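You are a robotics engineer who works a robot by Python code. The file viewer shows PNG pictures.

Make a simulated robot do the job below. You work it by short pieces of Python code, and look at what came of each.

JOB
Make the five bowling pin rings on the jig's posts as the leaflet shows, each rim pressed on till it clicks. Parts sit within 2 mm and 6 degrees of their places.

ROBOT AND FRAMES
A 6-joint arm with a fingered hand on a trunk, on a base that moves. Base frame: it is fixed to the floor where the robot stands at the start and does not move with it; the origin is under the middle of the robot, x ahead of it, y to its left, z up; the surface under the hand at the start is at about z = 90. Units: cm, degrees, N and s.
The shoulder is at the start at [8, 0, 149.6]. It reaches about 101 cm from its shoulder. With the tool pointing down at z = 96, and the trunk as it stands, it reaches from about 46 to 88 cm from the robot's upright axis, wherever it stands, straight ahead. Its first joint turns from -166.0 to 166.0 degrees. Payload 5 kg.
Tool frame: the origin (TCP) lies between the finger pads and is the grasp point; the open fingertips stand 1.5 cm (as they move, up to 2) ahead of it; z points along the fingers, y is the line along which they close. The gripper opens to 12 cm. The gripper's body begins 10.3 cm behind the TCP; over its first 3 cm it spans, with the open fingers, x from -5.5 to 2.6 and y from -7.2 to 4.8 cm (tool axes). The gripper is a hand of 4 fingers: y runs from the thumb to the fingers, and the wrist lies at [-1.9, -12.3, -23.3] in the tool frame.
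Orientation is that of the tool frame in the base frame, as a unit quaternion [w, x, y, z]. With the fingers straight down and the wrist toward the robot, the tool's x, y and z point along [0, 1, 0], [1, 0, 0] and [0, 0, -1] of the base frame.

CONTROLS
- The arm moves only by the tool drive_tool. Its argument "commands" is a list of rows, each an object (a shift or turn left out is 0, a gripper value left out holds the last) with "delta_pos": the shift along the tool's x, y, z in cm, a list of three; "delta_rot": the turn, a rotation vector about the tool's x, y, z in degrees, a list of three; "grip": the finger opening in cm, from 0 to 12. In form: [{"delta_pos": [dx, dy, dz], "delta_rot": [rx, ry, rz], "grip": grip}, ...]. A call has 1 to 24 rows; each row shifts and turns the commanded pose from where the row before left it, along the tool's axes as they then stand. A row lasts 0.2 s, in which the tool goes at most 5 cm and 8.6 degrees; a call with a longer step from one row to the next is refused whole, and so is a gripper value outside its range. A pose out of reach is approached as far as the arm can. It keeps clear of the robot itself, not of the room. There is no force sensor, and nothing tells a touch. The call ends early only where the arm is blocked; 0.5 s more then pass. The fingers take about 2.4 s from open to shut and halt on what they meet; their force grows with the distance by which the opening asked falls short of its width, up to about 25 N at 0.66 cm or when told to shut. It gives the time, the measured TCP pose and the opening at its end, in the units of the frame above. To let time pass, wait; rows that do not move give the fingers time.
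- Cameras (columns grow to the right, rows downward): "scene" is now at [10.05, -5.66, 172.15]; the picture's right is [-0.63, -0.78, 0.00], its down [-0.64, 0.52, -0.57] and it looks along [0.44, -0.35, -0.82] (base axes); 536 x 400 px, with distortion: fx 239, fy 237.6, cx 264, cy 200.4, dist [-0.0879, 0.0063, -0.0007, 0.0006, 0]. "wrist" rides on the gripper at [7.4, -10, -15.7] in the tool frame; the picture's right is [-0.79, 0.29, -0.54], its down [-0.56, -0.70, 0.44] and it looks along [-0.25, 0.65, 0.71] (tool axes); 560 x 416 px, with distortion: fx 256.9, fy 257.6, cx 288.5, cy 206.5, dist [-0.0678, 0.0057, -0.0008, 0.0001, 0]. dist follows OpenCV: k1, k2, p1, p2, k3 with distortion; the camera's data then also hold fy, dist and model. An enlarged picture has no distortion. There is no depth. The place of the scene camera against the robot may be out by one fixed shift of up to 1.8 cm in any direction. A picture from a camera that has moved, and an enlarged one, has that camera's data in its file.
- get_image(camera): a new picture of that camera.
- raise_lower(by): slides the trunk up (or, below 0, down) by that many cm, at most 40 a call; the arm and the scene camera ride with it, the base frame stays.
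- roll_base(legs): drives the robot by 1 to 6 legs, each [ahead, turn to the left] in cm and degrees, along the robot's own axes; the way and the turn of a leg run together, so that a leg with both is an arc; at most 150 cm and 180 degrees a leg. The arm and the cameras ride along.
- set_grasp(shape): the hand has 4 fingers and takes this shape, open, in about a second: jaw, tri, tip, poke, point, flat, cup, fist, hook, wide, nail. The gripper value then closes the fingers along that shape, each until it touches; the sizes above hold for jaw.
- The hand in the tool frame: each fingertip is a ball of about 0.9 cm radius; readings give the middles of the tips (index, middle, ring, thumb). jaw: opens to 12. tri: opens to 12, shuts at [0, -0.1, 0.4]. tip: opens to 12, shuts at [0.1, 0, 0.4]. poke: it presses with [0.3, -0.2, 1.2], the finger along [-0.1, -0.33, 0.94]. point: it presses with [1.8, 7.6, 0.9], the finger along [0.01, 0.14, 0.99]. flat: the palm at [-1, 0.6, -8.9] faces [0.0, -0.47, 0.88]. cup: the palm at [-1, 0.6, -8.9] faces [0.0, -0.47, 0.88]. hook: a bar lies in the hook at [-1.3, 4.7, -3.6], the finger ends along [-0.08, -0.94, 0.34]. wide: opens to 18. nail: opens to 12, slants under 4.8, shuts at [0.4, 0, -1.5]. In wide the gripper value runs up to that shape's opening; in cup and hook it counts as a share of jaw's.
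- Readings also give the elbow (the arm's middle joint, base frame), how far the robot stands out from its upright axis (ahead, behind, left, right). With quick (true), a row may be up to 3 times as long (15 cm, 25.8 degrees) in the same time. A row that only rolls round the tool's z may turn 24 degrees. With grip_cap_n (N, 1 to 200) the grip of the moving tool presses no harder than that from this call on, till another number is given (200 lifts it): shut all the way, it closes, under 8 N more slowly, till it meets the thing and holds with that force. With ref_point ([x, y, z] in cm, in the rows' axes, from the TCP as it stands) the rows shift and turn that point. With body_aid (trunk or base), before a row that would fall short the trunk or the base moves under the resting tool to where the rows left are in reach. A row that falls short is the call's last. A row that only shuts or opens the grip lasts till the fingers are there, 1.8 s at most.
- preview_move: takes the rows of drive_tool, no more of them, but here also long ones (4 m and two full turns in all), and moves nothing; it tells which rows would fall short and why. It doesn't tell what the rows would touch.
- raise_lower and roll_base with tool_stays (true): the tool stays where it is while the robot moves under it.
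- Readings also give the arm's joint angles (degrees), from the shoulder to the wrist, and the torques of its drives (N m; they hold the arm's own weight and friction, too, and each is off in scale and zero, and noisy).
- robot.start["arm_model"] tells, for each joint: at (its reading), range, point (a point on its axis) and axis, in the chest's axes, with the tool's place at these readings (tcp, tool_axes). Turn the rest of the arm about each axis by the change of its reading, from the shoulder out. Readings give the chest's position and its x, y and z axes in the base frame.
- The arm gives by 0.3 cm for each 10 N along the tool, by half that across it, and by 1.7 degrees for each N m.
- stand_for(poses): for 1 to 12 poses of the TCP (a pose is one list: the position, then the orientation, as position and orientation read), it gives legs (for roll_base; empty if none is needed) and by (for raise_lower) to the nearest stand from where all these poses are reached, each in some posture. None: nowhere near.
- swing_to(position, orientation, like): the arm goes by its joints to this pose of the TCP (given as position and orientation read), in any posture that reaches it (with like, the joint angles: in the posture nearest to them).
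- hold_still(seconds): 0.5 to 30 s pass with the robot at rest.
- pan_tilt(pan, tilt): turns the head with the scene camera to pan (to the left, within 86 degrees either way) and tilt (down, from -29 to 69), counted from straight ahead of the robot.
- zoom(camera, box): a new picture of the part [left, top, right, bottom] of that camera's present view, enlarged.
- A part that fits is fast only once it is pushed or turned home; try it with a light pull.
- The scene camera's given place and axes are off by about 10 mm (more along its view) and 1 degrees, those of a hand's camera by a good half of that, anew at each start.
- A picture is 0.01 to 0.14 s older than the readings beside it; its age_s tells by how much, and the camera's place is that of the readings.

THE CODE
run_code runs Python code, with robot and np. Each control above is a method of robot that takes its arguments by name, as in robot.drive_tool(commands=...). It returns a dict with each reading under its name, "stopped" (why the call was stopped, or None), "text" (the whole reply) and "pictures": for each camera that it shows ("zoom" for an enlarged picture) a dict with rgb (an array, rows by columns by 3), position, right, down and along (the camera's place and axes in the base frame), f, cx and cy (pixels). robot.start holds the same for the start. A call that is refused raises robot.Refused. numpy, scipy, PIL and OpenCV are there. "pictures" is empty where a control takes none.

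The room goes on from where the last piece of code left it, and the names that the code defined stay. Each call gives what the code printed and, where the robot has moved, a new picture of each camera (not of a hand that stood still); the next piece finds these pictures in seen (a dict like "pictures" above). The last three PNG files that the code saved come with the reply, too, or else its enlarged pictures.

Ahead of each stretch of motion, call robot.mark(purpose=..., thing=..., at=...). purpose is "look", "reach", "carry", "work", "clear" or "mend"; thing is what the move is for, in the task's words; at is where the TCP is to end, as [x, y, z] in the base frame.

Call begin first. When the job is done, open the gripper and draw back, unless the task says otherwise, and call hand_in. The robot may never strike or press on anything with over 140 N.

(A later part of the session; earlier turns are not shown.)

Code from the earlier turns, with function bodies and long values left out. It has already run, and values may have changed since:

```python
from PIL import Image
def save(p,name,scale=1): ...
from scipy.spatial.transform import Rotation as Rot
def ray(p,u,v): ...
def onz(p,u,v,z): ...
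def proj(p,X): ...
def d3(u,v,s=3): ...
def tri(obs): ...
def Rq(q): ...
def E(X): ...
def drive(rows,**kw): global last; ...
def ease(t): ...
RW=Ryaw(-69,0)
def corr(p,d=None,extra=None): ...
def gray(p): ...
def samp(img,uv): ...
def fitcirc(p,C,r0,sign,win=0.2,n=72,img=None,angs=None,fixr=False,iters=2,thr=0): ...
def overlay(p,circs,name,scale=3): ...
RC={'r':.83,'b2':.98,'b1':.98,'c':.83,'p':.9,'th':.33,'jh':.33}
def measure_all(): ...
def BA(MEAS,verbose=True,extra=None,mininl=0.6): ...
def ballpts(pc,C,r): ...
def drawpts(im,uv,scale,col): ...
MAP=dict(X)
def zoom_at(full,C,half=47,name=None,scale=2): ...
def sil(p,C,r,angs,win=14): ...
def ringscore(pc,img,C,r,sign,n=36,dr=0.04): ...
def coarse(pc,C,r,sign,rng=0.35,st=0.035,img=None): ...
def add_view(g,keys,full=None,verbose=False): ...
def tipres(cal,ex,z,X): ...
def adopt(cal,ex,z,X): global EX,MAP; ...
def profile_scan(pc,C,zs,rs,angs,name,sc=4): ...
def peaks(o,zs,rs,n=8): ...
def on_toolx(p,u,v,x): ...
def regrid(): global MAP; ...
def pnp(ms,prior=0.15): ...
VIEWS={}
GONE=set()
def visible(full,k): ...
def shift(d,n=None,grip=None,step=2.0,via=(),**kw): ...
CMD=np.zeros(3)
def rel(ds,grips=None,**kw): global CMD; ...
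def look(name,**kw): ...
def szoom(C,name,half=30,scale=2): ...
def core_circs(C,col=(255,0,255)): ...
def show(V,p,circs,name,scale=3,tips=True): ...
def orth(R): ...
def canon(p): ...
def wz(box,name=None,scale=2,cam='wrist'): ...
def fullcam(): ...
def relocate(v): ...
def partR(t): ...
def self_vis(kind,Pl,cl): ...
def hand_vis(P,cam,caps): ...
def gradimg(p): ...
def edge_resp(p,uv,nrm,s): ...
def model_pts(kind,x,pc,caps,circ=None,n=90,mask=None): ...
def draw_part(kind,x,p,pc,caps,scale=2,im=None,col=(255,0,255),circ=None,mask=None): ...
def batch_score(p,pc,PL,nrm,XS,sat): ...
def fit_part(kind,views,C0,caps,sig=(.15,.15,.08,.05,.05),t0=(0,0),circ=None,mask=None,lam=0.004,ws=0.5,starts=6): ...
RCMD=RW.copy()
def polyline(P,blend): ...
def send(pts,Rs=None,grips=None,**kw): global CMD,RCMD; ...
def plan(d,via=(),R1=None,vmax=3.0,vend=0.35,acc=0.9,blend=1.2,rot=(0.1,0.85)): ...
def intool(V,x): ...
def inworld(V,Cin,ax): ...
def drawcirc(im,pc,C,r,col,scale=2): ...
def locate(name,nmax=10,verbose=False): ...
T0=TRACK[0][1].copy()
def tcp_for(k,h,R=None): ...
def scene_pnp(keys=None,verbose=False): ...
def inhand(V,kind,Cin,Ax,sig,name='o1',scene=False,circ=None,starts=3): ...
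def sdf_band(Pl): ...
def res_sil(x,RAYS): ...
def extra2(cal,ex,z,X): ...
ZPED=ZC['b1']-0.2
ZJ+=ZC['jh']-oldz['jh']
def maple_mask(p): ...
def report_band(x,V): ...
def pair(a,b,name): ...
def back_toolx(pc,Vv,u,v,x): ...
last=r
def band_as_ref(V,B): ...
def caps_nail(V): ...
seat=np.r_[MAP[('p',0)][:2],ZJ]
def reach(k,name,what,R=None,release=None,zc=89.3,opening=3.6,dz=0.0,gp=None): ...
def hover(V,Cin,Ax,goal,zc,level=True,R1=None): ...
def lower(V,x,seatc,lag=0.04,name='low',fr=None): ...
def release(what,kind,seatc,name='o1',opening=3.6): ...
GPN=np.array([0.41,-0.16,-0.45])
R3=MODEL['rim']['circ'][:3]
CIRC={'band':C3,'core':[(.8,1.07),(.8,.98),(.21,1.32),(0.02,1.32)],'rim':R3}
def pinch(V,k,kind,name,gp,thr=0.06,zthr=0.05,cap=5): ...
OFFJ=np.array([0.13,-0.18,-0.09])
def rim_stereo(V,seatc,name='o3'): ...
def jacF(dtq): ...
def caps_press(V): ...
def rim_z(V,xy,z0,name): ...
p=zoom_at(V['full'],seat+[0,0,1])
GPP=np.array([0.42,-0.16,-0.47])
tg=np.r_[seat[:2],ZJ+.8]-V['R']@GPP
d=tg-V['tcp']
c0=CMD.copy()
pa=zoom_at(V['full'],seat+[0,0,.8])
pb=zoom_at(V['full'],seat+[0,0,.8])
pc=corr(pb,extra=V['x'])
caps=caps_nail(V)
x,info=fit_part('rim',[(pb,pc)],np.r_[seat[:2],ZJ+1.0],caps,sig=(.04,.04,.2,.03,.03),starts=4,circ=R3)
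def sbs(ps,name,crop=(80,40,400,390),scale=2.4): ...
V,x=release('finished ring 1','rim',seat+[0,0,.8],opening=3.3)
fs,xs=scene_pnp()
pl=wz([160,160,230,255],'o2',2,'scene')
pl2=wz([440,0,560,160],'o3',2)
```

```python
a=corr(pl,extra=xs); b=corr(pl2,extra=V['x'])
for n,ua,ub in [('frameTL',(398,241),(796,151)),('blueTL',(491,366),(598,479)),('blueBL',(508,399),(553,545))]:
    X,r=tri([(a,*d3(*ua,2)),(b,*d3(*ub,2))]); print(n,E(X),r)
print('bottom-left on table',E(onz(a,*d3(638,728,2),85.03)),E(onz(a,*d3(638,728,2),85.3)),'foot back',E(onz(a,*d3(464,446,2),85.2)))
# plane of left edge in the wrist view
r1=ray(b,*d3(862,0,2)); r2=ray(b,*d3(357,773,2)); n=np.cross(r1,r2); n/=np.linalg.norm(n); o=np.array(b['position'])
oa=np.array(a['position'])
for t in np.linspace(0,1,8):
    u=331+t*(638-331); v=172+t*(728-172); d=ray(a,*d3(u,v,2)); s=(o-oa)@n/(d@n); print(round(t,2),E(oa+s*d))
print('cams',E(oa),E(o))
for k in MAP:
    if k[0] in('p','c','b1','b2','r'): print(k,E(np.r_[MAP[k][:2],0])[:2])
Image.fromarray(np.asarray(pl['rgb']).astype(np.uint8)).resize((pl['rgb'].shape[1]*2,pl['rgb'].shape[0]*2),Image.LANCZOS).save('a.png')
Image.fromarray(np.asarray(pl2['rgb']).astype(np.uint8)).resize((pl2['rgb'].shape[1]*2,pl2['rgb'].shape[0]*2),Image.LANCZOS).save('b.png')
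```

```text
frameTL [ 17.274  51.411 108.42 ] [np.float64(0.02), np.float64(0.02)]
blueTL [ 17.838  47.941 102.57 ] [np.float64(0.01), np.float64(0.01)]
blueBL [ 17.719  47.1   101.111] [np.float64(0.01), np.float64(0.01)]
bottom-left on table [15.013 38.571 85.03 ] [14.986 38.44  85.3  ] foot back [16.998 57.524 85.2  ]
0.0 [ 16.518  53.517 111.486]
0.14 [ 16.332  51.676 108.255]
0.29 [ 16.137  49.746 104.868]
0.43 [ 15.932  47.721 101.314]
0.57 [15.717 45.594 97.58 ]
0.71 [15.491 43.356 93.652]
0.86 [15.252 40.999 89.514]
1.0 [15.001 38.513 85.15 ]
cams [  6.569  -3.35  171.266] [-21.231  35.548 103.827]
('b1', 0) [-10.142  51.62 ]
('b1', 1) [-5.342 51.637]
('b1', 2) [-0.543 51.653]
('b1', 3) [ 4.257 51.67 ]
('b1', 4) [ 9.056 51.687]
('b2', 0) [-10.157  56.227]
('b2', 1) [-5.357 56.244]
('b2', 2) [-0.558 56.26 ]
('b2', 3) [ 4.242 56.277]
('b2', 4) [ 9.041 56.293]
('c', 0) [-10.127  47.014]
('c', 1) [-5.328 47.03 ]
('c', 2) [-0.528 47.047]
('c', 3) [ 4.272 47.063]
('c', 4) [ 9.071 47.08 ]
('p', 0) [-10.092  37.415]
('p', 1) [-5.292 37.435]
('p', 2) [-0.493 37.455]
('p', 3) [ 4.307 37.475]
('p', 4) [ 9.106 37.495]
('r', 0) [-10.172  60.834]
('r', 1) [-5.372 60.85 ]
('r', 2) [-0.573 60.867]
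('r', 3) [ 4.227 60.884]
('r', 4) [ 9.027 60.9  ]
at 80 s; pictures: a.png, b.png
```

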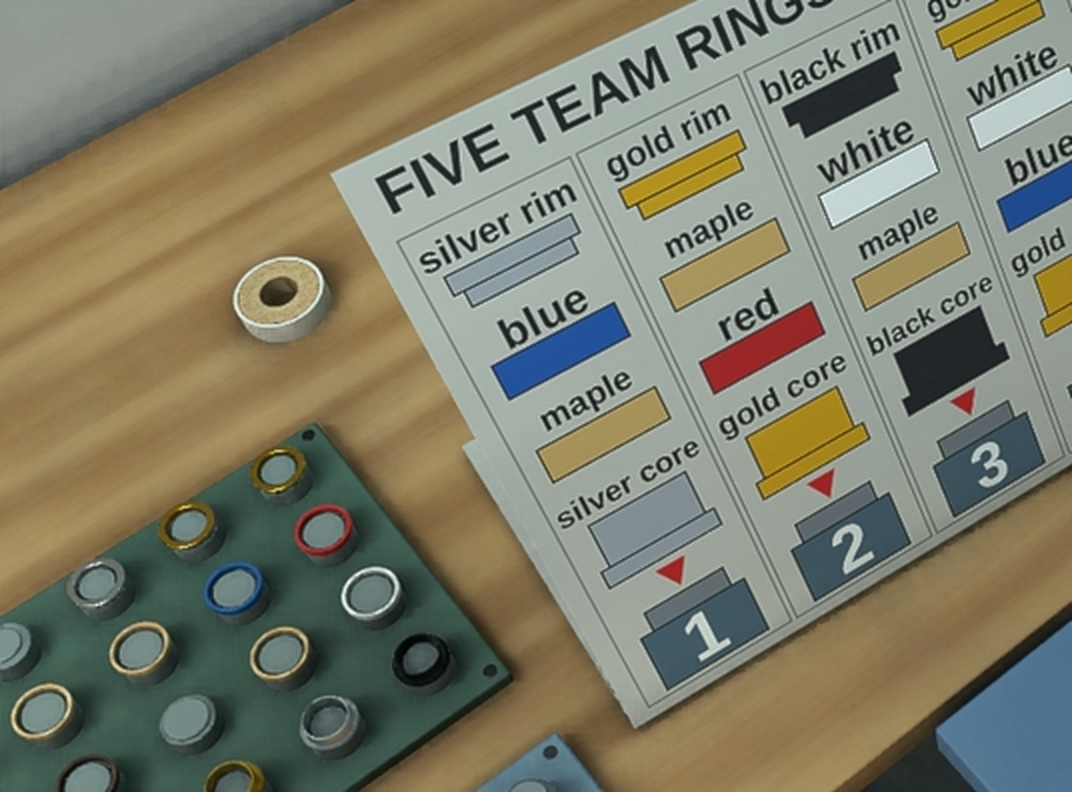

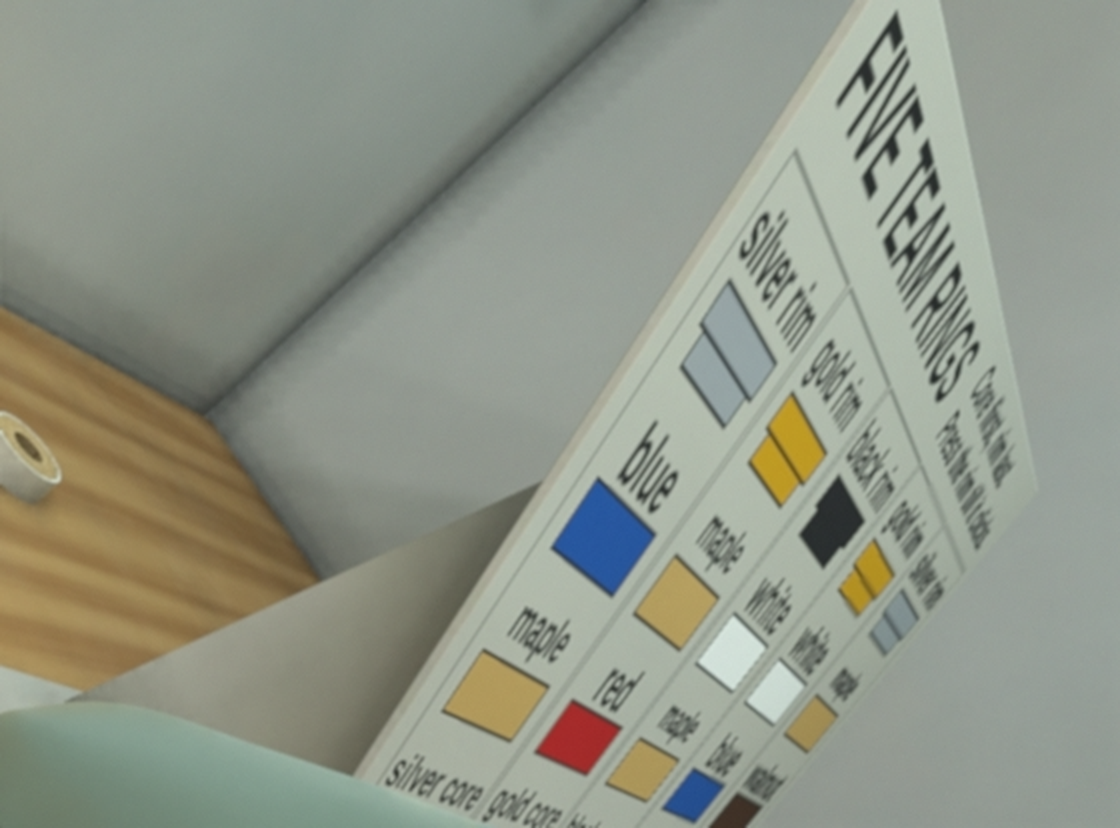

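```python
fs,xs=scene_pnp()
tcp=CMD+T0+OFFJ
ph=zoom_at(fs,tcp+[0,0,7],half=70,name='a.png')
pc=corr(ph,extra=xs)
from PIL import ImageDraw
im=Image.fromarray(np.asarray(ph['rgb']).astype(np.uint8)).resize((1072,800),Image.LANCZOS); dr=ImageDraw.Draw(im)
def P2(X): 
    u=proj(pc,X)[0]; return (u[0]*2+.5,u[1]*2+.5)
for z in (-10.3,-13.3):
    c=[tcp+RW@np.array(q+[z]) for q in ([-5.5,-7.2],[-5.5,4.8],[2.6,4.8],[2.6,-7.2],[-5.5,-7.2])]
    dr.line([P2(q) for q in c],fill='red')
e1v=np.array([-0.406,-0.914,0]); e2v=np.array([0.914,-0.406,0])
for o in (5,6,7):
    dr.line([P2(tcp+e1v*o+[0,0,3]),P2(tcp+e1v*o+[0,0,13])],fill='cyan')
im.save('a.png'); print(last['fingertips'])
```

```text
scene n 11 rms 1.28
[[0.24, 2.64, -1.46], [-1.14, -0.37, -5.56], [-3.3, -0.82, -6.62], [0.28, -2.73, -1.58]]
at 80 s; pictures: a.png.png, a.png
```

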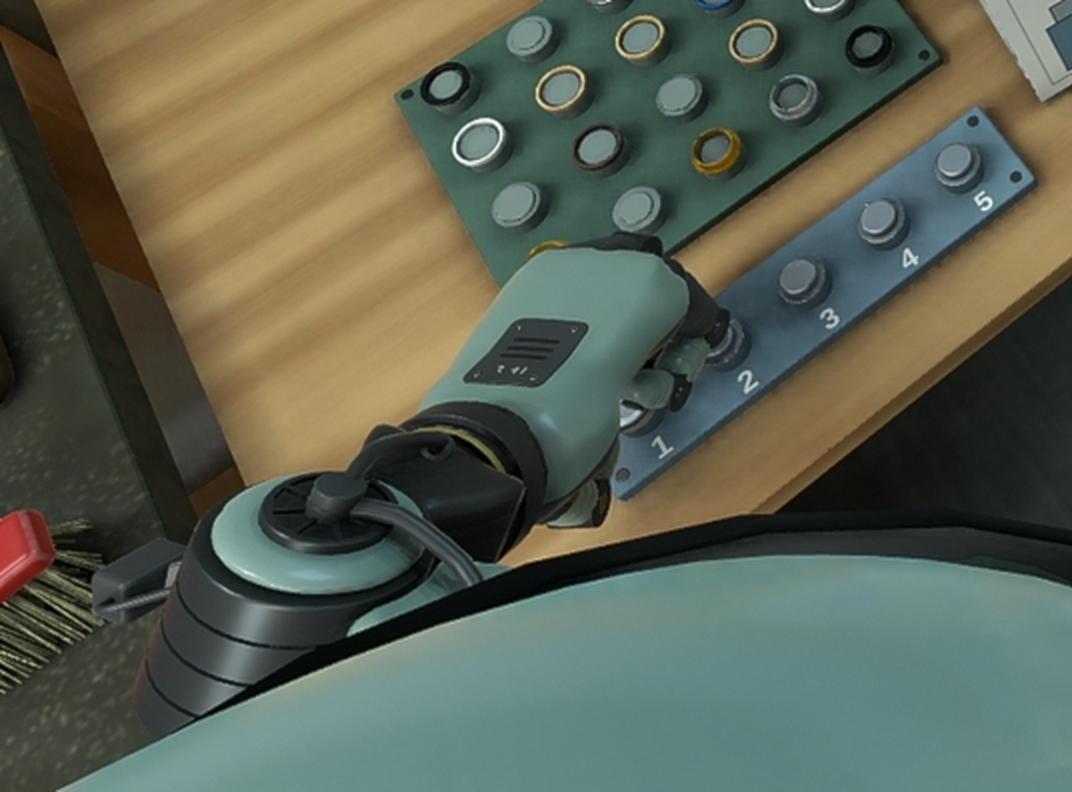

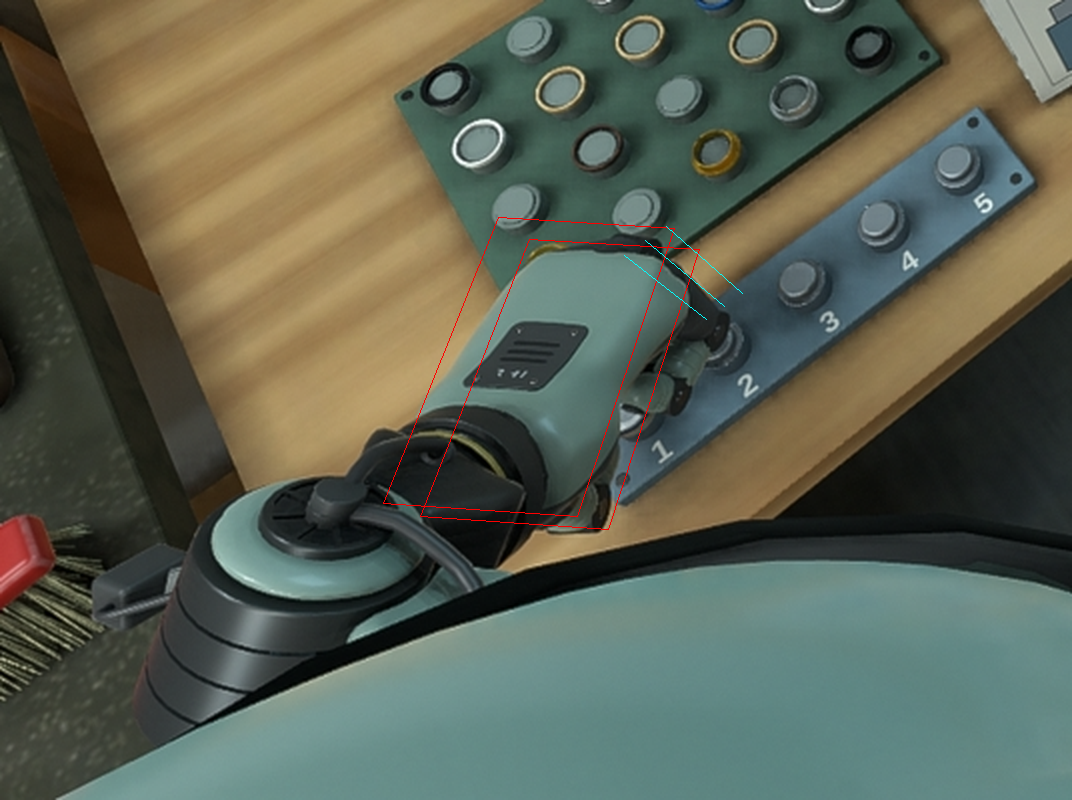

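```python
GPC=np.array([0.41,-0.16,-0.10])
seat=np.r_[MAP[('p',1)][:2],ZJ]
print(RCMD.round(3),RW.round(3))
V=reach(('c',0),'c2a','gold core',zc=89.6,opening=3.3,gp=GPC)
p=zoom_at(V['full'],np.r_[MAP[('c',0)][:2],ZPED+.3],name='o1')
```

```text
[[ 0.934  0.358 -0.   ]
 [ 0.358 -0.934  0.   ]
 [ 0.     0.    -1.   ]] [[ 0.934  0.358  0.   ]
 [ 0.358 -0.934  0.   ]
 [ 0.     0.    -1.   ]]
8 rows
t 82.3 read [46.68, -9.97, 87.23] w 3.35 tips [0.24, 2.64, -1.46] [0.28, -2.73, -1.58]
c2a n 6 rms 0.69 tcp(map) [ 46.658 -10.064  87.193] map-read [-0.022 -0.094 -0.037] rot-cmd [ 0.23  0.07 -0.09]
   actual-cmd [ 0.022 -0.209 -0.042]
off [-0.088  0.061  0.088] in tool [-0.06  -0.089 -0.088]
at 82 s; pictures: scene, wrist, o1.png
```

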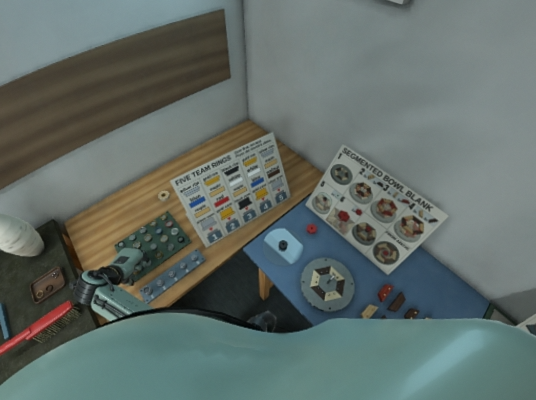

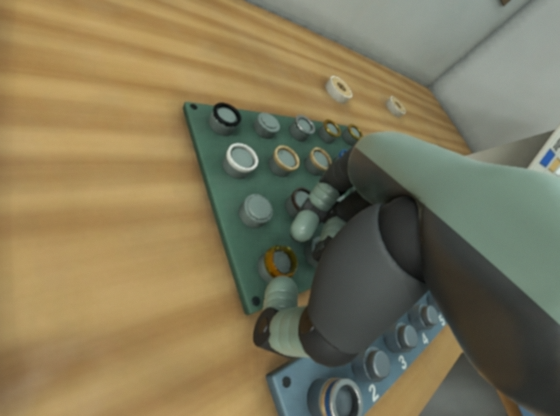

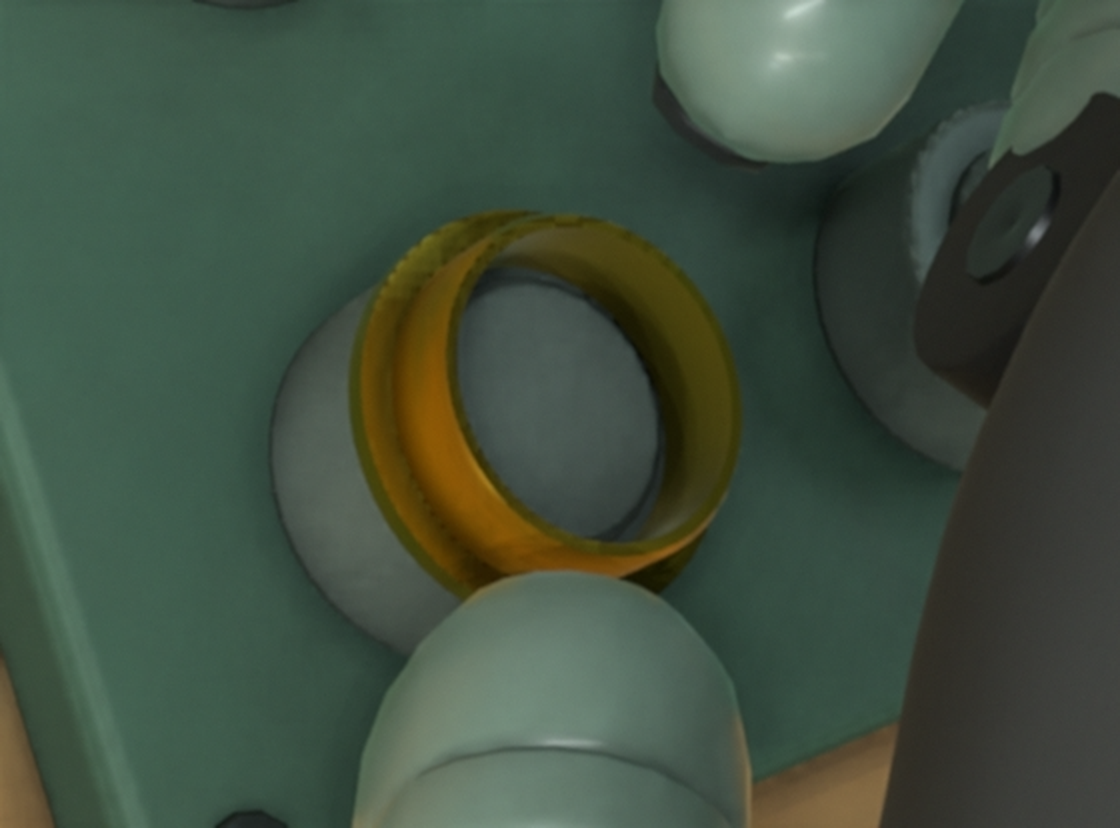

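```python
V,Cin,Ax=pinch(V,('c',0),'core','c2b',GPC)
```

```text
correct [ 0.087 -0.06  -0.089]
t 84.7 read [46.83, -10.09, 87.14] w 1.34 tips [0.54, 1.4, -1.48] [0.28, -1.97, -1.67]
c2b n 4 rms 0.41 tcp(map) [ 46.819 -10.14   87.187] map-read [-0.011 -0.05   0.047] rot-cmd [ 0.38 -0.08 -0.08]
   actual-cmd [ 0.096 -0.224  0.041]
nominal in tool [ 0.347 -0.201 -0.016]
core at [47.109 -9.779 87.2  ] tilt [-0.6  1.8] in tool [ 0.401 -0.233 -0.01 ] {'score': 0.779, 'first': 0.778, 'alt': [], 'n': [183]}
free fit: moved on peg [ 0.038  0.05  -0.005]
level fit [0.055 0.062 0.001] in tool [ 0.421 -0.239 -0.016] {'score': 0.754, 'first': 0.756, 'alt': [], 'n': [184]}
at 85 s; pictures: scene, wrist, o1.png
```

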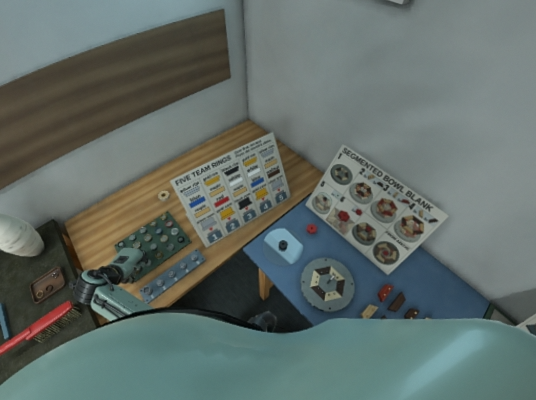

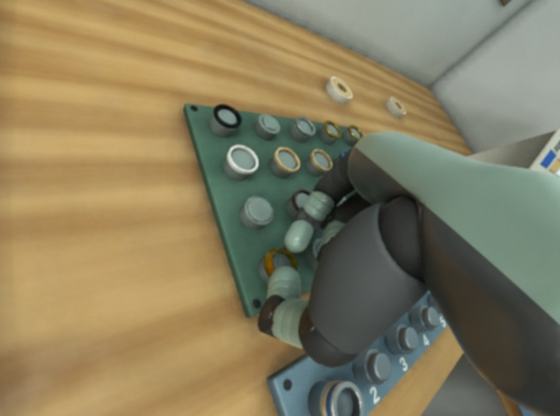

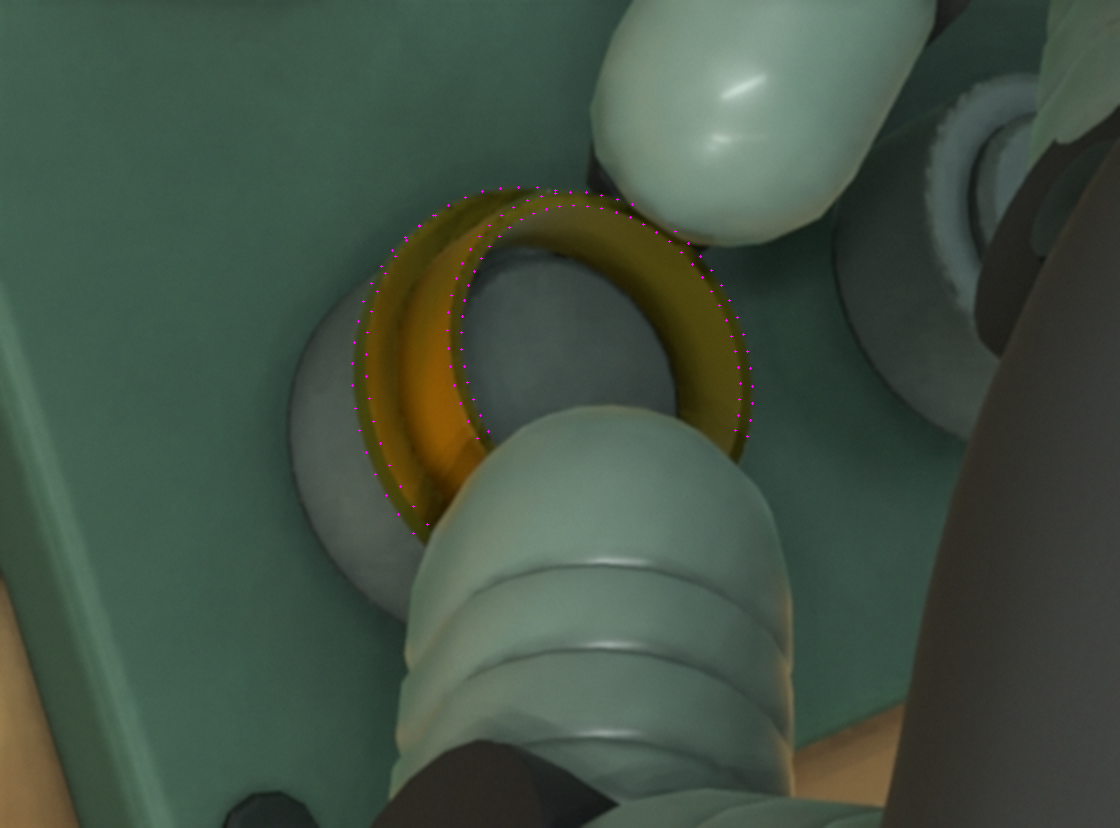

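```python
full=fullcam(); pc=corr(full)
ks=[k for k in MAP if visible(full,k) and k!=('c',0)]
ks.sort(key=lambda k:np.linalg.norm(MAP[k]-pc['position'])*(0.7 if k[0] in('th','jh') else 1))
ms=add_view('t',ks,full,False)
good=[m for m in ms if m[4]['inl']>=0.8 and abs(m[4]['r']-RC[m[2][0]])<0.035 and m[2] not in GONE and m[2][0] not in('c','p')]
x,rms=pnp(good); print([m[2] for m in good],x,rms)
for g,p,k,uv,f in ms:
    pe=corr(p,extra=x); dep=(MAP[k]-pe['position'])@pe['along']
    print(k,'GONE' if k in GONE else '',MAP[k][2].round(3),((proj(pe,MAP[k])[0]-uv)*dep/p['f']).round(3),round(f['r'],3),round(f['inl'],2))
zoom_at(full,MAP[('b1',0)],name='a')
```

```text
[('jh', 0), ('th', 0), ('b2', 0), ('r', 0)] [-0.072  0.033  0.066 -0.     0.001 -0.001] 0.4185601528350877
('jh', 0)  86.225 [-0.002  0.001] 0.352 1.0
('th', 0)  86.012 [-0.004  0.004] 0.358 1.0
('b1', 0) GONE 87.405 [ 0.053 -0.048] 1.005 0.94
('b2', 0)  87.405 [ 0.006 -0.004] 0.951 0.99
('p', 1)  88.17 [-0.038  0.   ] 0.892 0.82
('r', 0)  87.405 [ 0.    -0.001] 0.815 1.0
('b2', 1)  87.405 [ 0.046 -0.043] 1.014 0.71
('p', 2)  88.17 [-0.027  0.053] 0.909 0.74
('r', 1) GONE 87.405 [ 0.052 -0.069] 0.871 0.86
('b2', 2)  87.405 [ 0.038 -0.019] 0.988 0.72
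('th', 1)  86.012 [0.102 0.101] 0.365 0.57
('r', 2)  87.405 [ 0.008 -0.009] 0.81 0.76
('r', 3)  87.405 [0.011 0.001] 0.797 0.74
('r', 4)  87.405 [ 0.021 -0.008] 0.805 0.67
at 85 s; pictures: a.png
```

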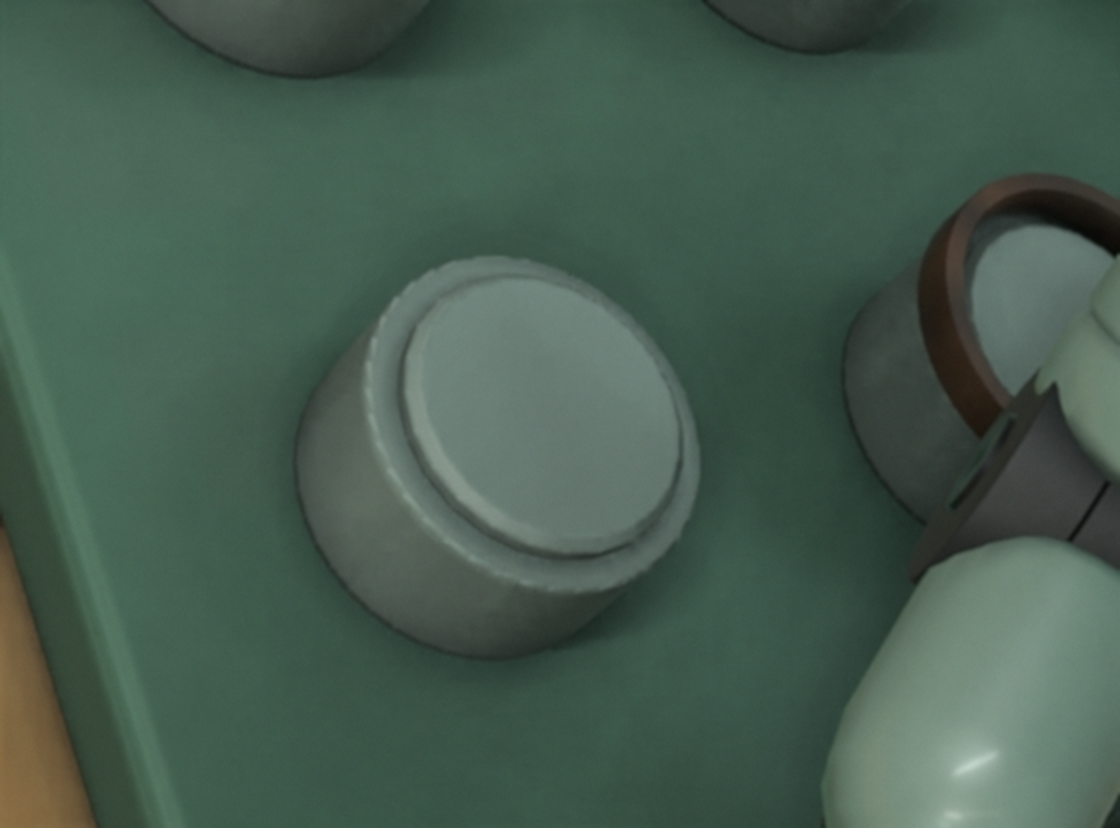

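```python
for g,p,k,uv,f in ms:
    if k in GONE or k[0]=='p':
        pe=corr(p,extra=x)
        for z in ((ZPED,ZPED-.02,ZPED-.04) if k[0]!='p' else (ZJ,ZJ-.03)):
            C=np.r_[MAP[k][:2],z]; ff=fitcirc(pe,C,1.31,-1,win=0.08)
            if ff: print(k,round(z,3),(ff['C']-C).round(3),round(ff['r'],3),round(ff['inl'],2),round(ff['med'],3))
```

```text
('b1', 0) 87.205 [0.002 0.03  0.   ] 1.243 1.0 0.004
('b1', 0) 87.185 [0.004 0.015 0.   ] 1.244 1.0 0.004
('b1', 0) 87.165 [ 0.006 -0.001  0.   ] 1.246 1.0 0.004
('p', 1) 87.602 [-0.011  0.015  0.   ] 1.249 0.67 0.009
('p', 1) 87.572 [-0.024  0.003  0.   ] 1.248 0.69 0.01
('p', 2) 87.602 [-0.019  0.04   0.   ] 1.27 0.68 0.009
('p', 2) 87.572 [-0.043  0.018  0.   ] 1.272 0.76 0.011
('r', 1) 87.205 [-0.016  0.052  0.   ] 1.245 1.0 0.005
('r', 1) 87.185 [-0.008  0.03   0.   ] 1.246 1.0 0.005
('r', 1) 87.165 [0.    0.007 0.   ] 1.246 1.0 0.005
at 85 s; pictures: none, as the robot has not moved
```

```python
RC['e']=1.246
def gone(k):
    GONE.add(k); MAP[('e',k)]=np.r_[MAP[k][:2],87.165]
for k in [('c',1),('b1',0),('b1',2),('r',1)]: gone(k)
def locate(name,nmax=12,verbose=False):
    full=fullcam(); pc=corr(full)
    ks=[k for k in MAP if k[0] in('th','jh','b1','b2','r','e') and k not in GONE and visible(full,k)]
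    ks.sort(key=lambda k:np.linalg.norm(MAP[k]-pc['position'])*(0.7 if k[0] in('th','jh') else 1))
    ms=[m for m in add_view(name,ks[:nmax],full,verbose) if m[4]['inl']>=(0.72 if m[2][0] in 'r' else 0.8) and abs(m[4]['r']-RC[m[2][0]])<0.035]
    x,rms=pnp(ms); pe=corr(full,extra=x)
    dR=Rot.from_rotvec(x[3:]).as_matrix(); tcp=pe['position']+dR@(full['tcp']-pc['position'])
    v=dict(name=name,full=full,ms=ms,x=x,tcp=tcp,R=dR@full['Rt'],tips=np.array(last['fingertips']),read=full['read']); VIEWS[name]=v
    print(name,'n',len(ms),'rms %.2f'%rms,'tcp(map)',tcp,'map-read',tcp-full['read'],'rot-cmd',np.degrees(Rot.from_matrix(v['R']@RCMD.T).as_rotvec()).round(2))
    return v
V=look('c2b'); Cc=np.r_[MAP[('c',0)][:2],ZPED]
x,C1,A1=inhand(V,'core',Cin,Ax,(.1,.1,.05,.04,.04),None,circ=CIRC['core']); print(x[:3]-Cc)
xg,info=fit_part('core',V['vv'],np.r_[x[:2],ZPED],caps_nail(V),sig=(.06,.06,.004,.004,.004),starts=2,circ=CIRC['core']); Cin,Ax=intool(V,xg); print('level fit',xg[:3]-Cc,'in tool',Cin,info)
```

```text
c2b n 8 rms 0.39 tcp(map) [ 46.814 -10.14   87.183] map-read [-0.016 -0.05   0.043] rot-cmd [ 0.34 -0.1  -0.07]
   actual-cmd [ 0.091 -0.225  0.036]
core at [47.108 -9.773 87.203] tilt [-0.6  1.6] in tool [ 0.407 -0.238 -0.018] {'score': 0.778, 'first': 0.778, 'alt': [], 'n': [184]}
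[ 0.037  0.056 -0.001]
level fit [0.051 0.066 0.   ] in tool [ 0.423 -0.242 -0.02 ] {'score': 0.757, 'first': 0.758, 'alt': [], 'n': [184]}
at 85 s; pictures: 800_zoom.png, 801_zoom.png, 802_zoom.png
```

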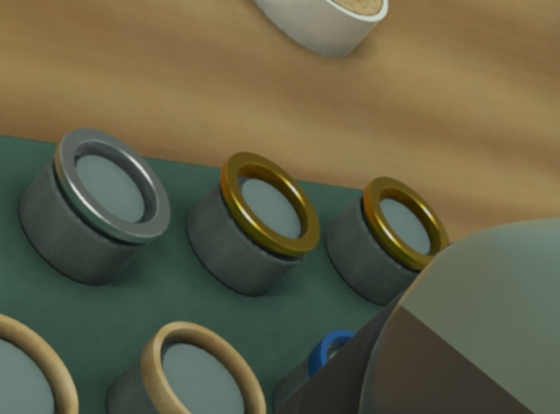

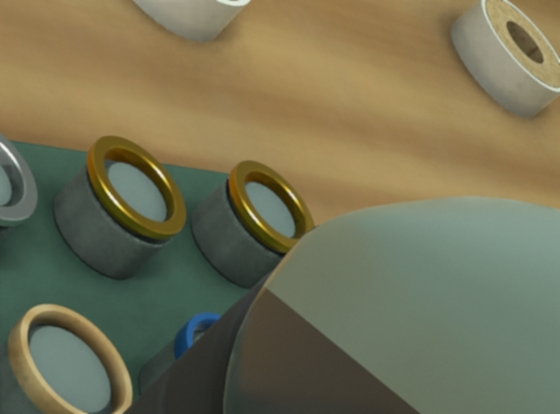

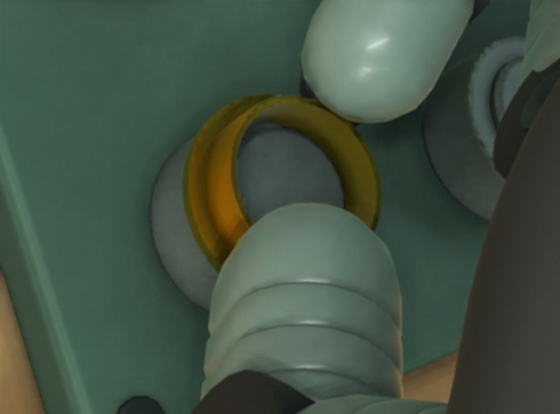

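```python
goal=seat+[0,0,0.7+0.35]
robot.mark(purpose='carry',thing='gold core to post 2',at=[float(v) for v in seat-V['R']@Cin])
send([CMD+[0,0,0.25],CMD+[0,0,0.7]])
V=look('c2c'); x,C1,A1=inhand(V,'core',Cin,Ax,(.1,.1,.06,.06,.06),'o1',circ=CIRC['core'])
```

```text
t 85.4 read [46.86, -9.95, 87.83] w 1.35 tips [0.54, 1.4, -1.48] [0.28, -1.97, -1.67]
c2c n 8 rms 0.40 tcp(map) [ 46.827 -10.13   87.779] map-read [-0.033 -0.18  -0.051] rot-cmd [ 0.34 -0.12 -0.11]
   actual-cmd [ 0.104 -0.214 -0.068]
core at [47.119 -9.744 87.801] tilt [-1.4  1.6] in tool [ 0.41  -0.257 -0.02 ] {'score': 0.768, 'first': 0.769, 'alt': [], 'n': [185]}
at 85 s; pictures: scene, wrist, o1.png
```

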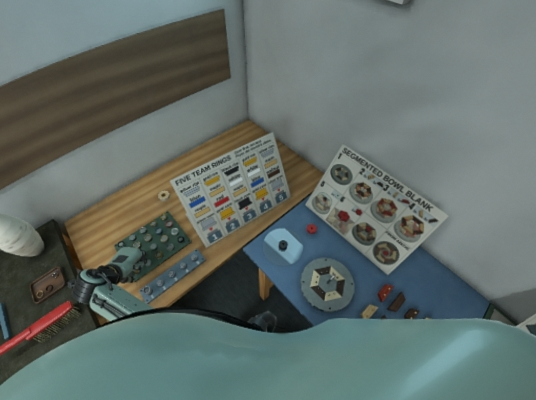

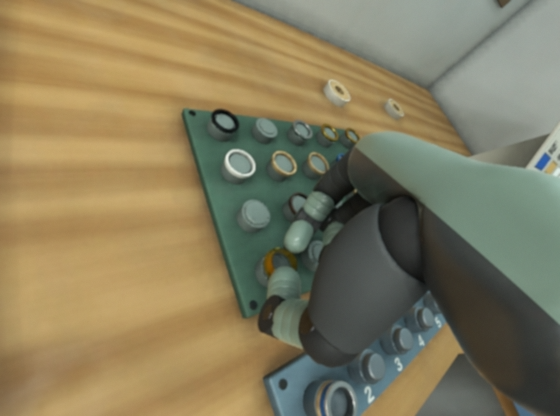

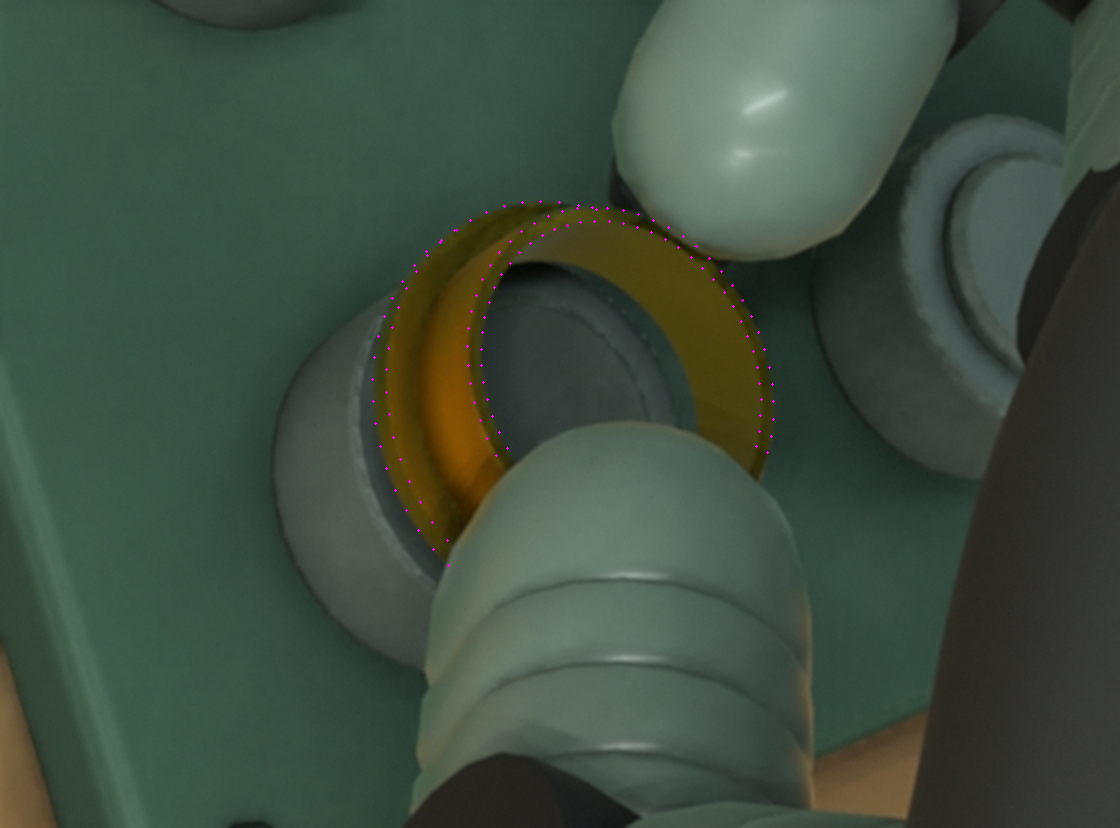

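```python
gone(('c',0)); Cin,Ax=C1,A1
hover(V,Cin,Ax,goal,89.4,level=False)
V=look('c2d'); x,C1,A1=inhand(V,'core',Cin,Ax,(.08,.08,.02,.04,.04),'o1',circ=CIRC['core']); print('off seat',x[:3]-seat)
```

```text
8 rows [-10.789  -0.65    0.873]
t 87.4 read [36.04, -10.67, 88.71] w 1.35 tips [0.54, 1.4, -1.48] [0.28, -1.97, -1.67]
c2d n 9 rms 0.39 tcp(map) [ 36.005 -10.805  88.604] map-read [-0.035 -0.135 -0.106] rot-cmd [ 0.35 -0.09 -0.07]
   actual-cmd [ 0.071 -0.239 -0.115]
core at [ 36.296 -10.414  88.622] tilt [-1.2  2.1] in tool [ 0.411 -0.262 -0.015] {'score': 0.768, 'first': 0.768, 'alt': [], 'n': [185]}
off seat [-0.06  -0.054  1.02 ]
at 87 s; pictures: scene, wrist, o1.png
```

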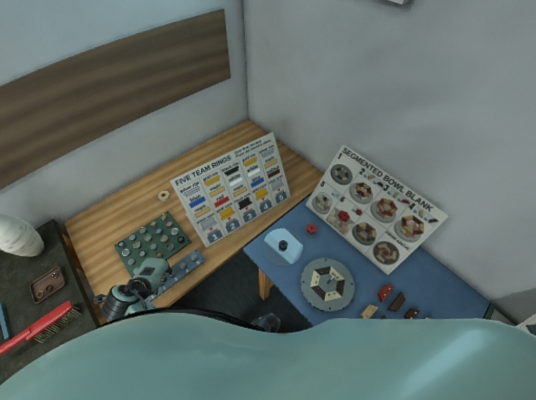

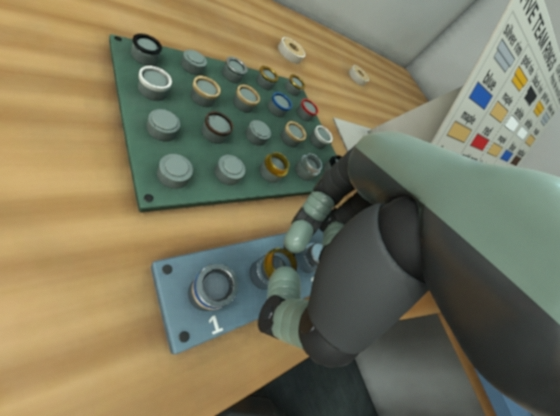

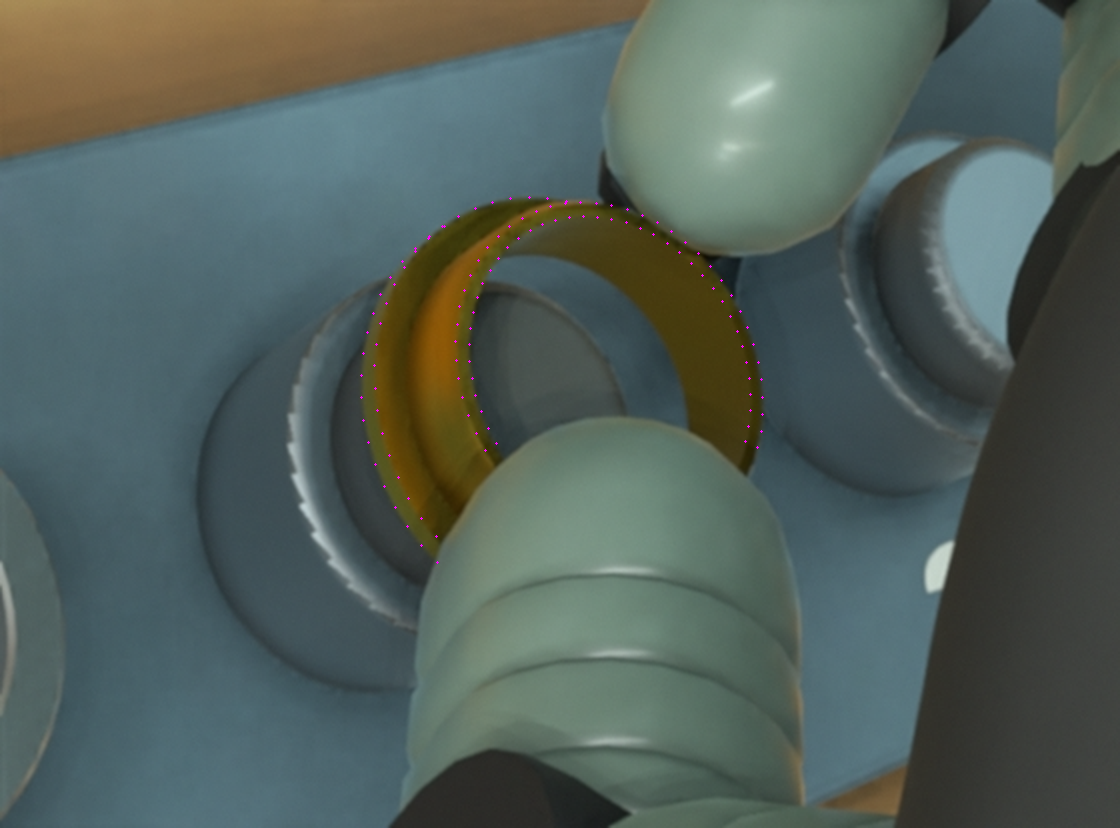

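```python
Cin,Ax=C1,A1
V=lower(V,x,seat,lag=0.02,name='c2e'); x,C1,A1=inhand(V,'core',Cin,Ax,(.08,.08,.05,.04,.04),'o1',circ=CIRC['core']); print('off seat',x[:3]-seat)
```

```text
lateral [0.1   0.054 0.   ] down 1.0402619983899837
t 89.0 read [36.1, -10.75, 87.68] w 1.34 tips [0.54, 1.4, -1.48] [0.28, -1.97, -1.67]
c2e n 9 rms 0.45 tcp(map) [ 36.069 -10.755  87.626] map-read [-0.031 -0.005 -0.054] rot-cmd [ 0.32 -0.06 -0.11]
   actual-cmd [ 0.035 -0.244 -0.052]
core at [ 36.33  -10.375  87.624] tilt [-1.2  3.1] in tool [ 0.379 -0.262  0.005] {'score': 0.794, 'first': 0.792, 'alt': [], 'n': [184]}
off seat [-0.026 -0.016  0.023]
at 89 s; pictures: scene, wrist, o1.png
```

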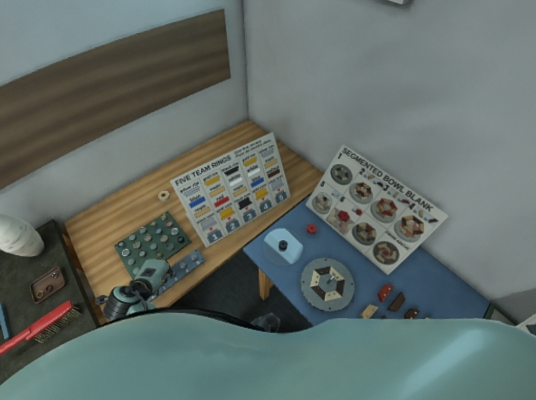

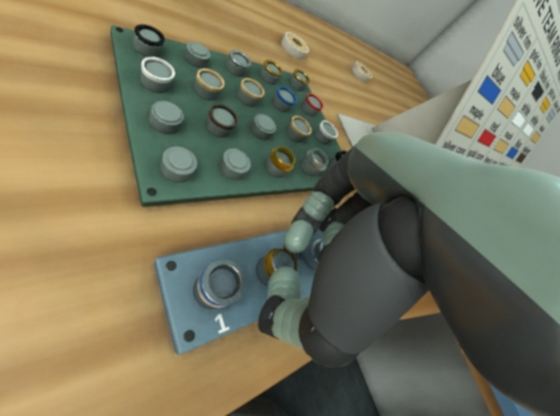

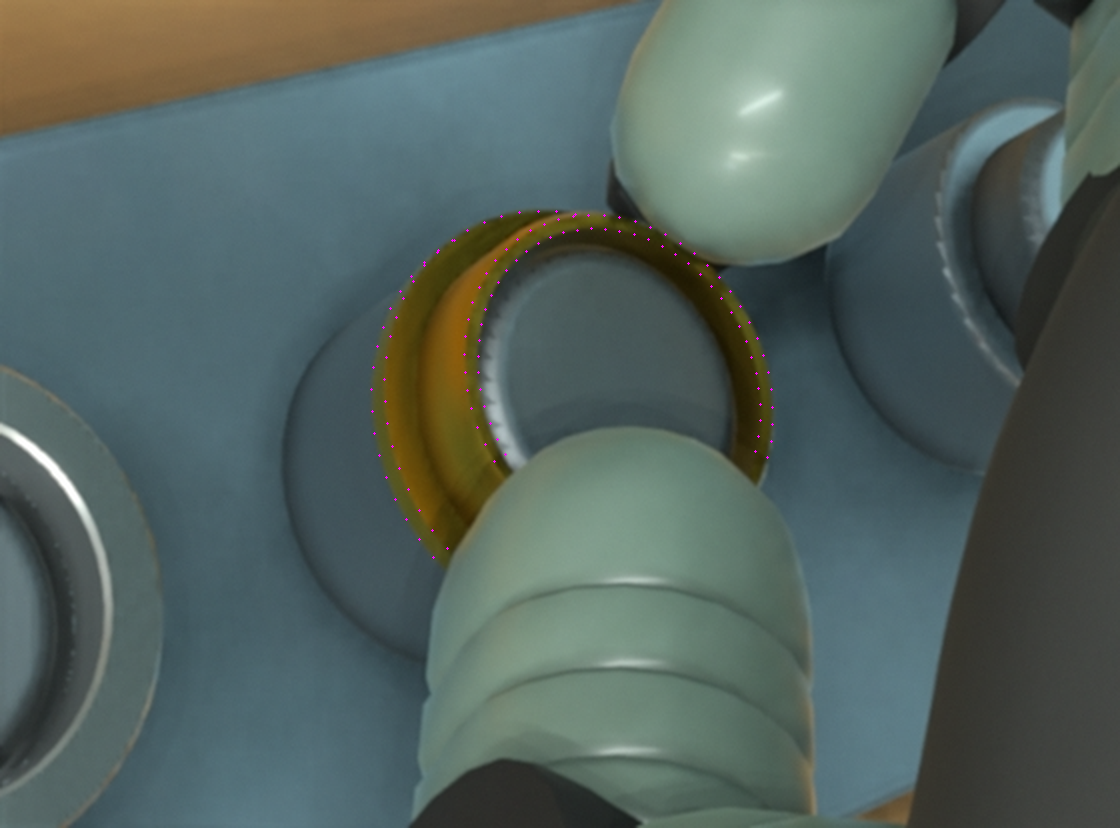

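```python
V,xcore=release('gold core','core',seat,opening=3.4)
```

```text
t 90.5 read [36.1, -10.74, 87.69] w 3.41 tips [0.36, 2.72, -1.35] [0.35, -2.78, -1.71]
rel n 9 rms 0.44 tcp(map) [ 36.071 -10.744  87.634] map-read [-0.029 -0.004 -0.056] rot-cmd [ 0.31 -0.07 -0.1 ]
   actual-cmd [ 0.037 -0.233 -0.044]
gold core off seat [-0.01  -0.008 -0.037] [0.1 0.1] {'score': 0.814, 'first': 0.814, 'alt': [], 'n': [233]}
at 91 s; pictures: scene, wrist, o1.png
```

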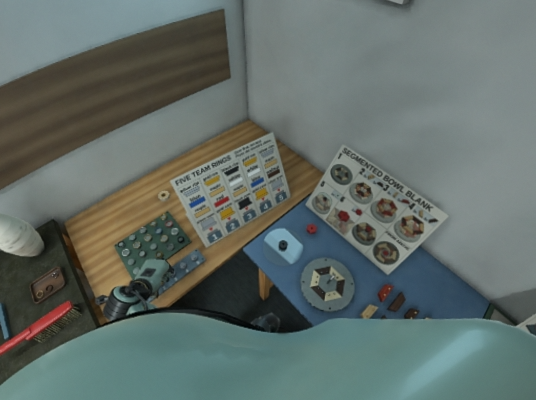

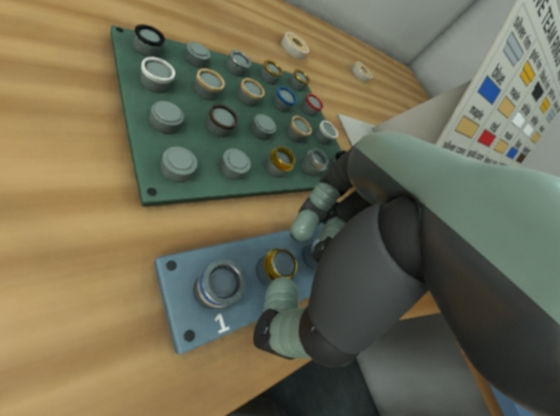

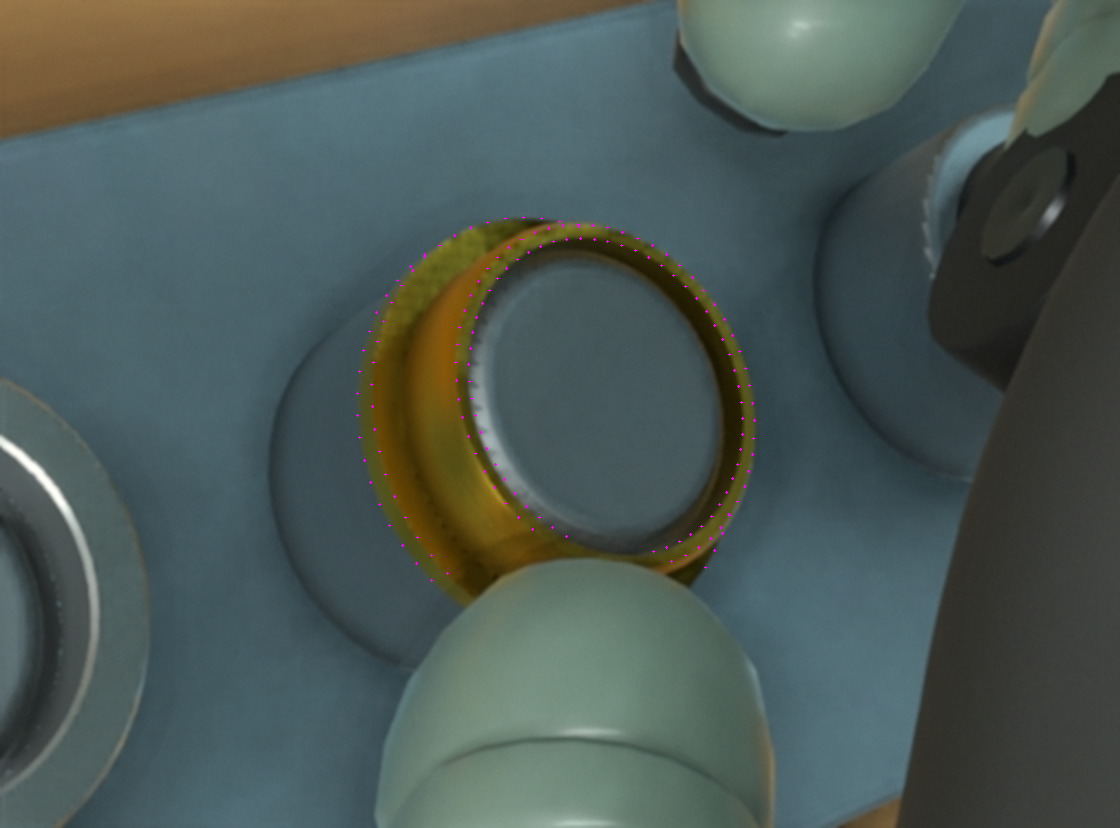

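```python
print('fin foot',E(onz(b,*d3(75,700,2),85.3)))
V=reach(('b2',4),'r2a','red band',zc=89.4,opening=3.4,gp=GPN)
p=zoom_at(V['full'],np.r_[MAP[('b2',4)][:2],ZPED+.2],name='o1')
ph=szoom(V['tcp']+[0,0,7],'a',half=70)
```

```text
fin foot [26.11  55.912 85.3  ]
13 rows
t 93.5 read [47.42, -31.42, 86.83] w 3.43 tips [0.36, 2.72, -1.35] [0.35, -2.78, -1.71]
r2a n 6 rms 0.28 tcp(map) [ 47.486 -31.394  86.75 ] map-read [ 0.066  0.026 -0.08 ] rot-cmd [ 0.5  -0.02 -0.1 ]
   actual-cmd [ 0.151 -0.256 -0.134]
off [ 0.041  0.014 -0.004] in tool [0.043 0.001 0.004]
at 94 s; pictures: scene, wrist, o1.png, a.png
```

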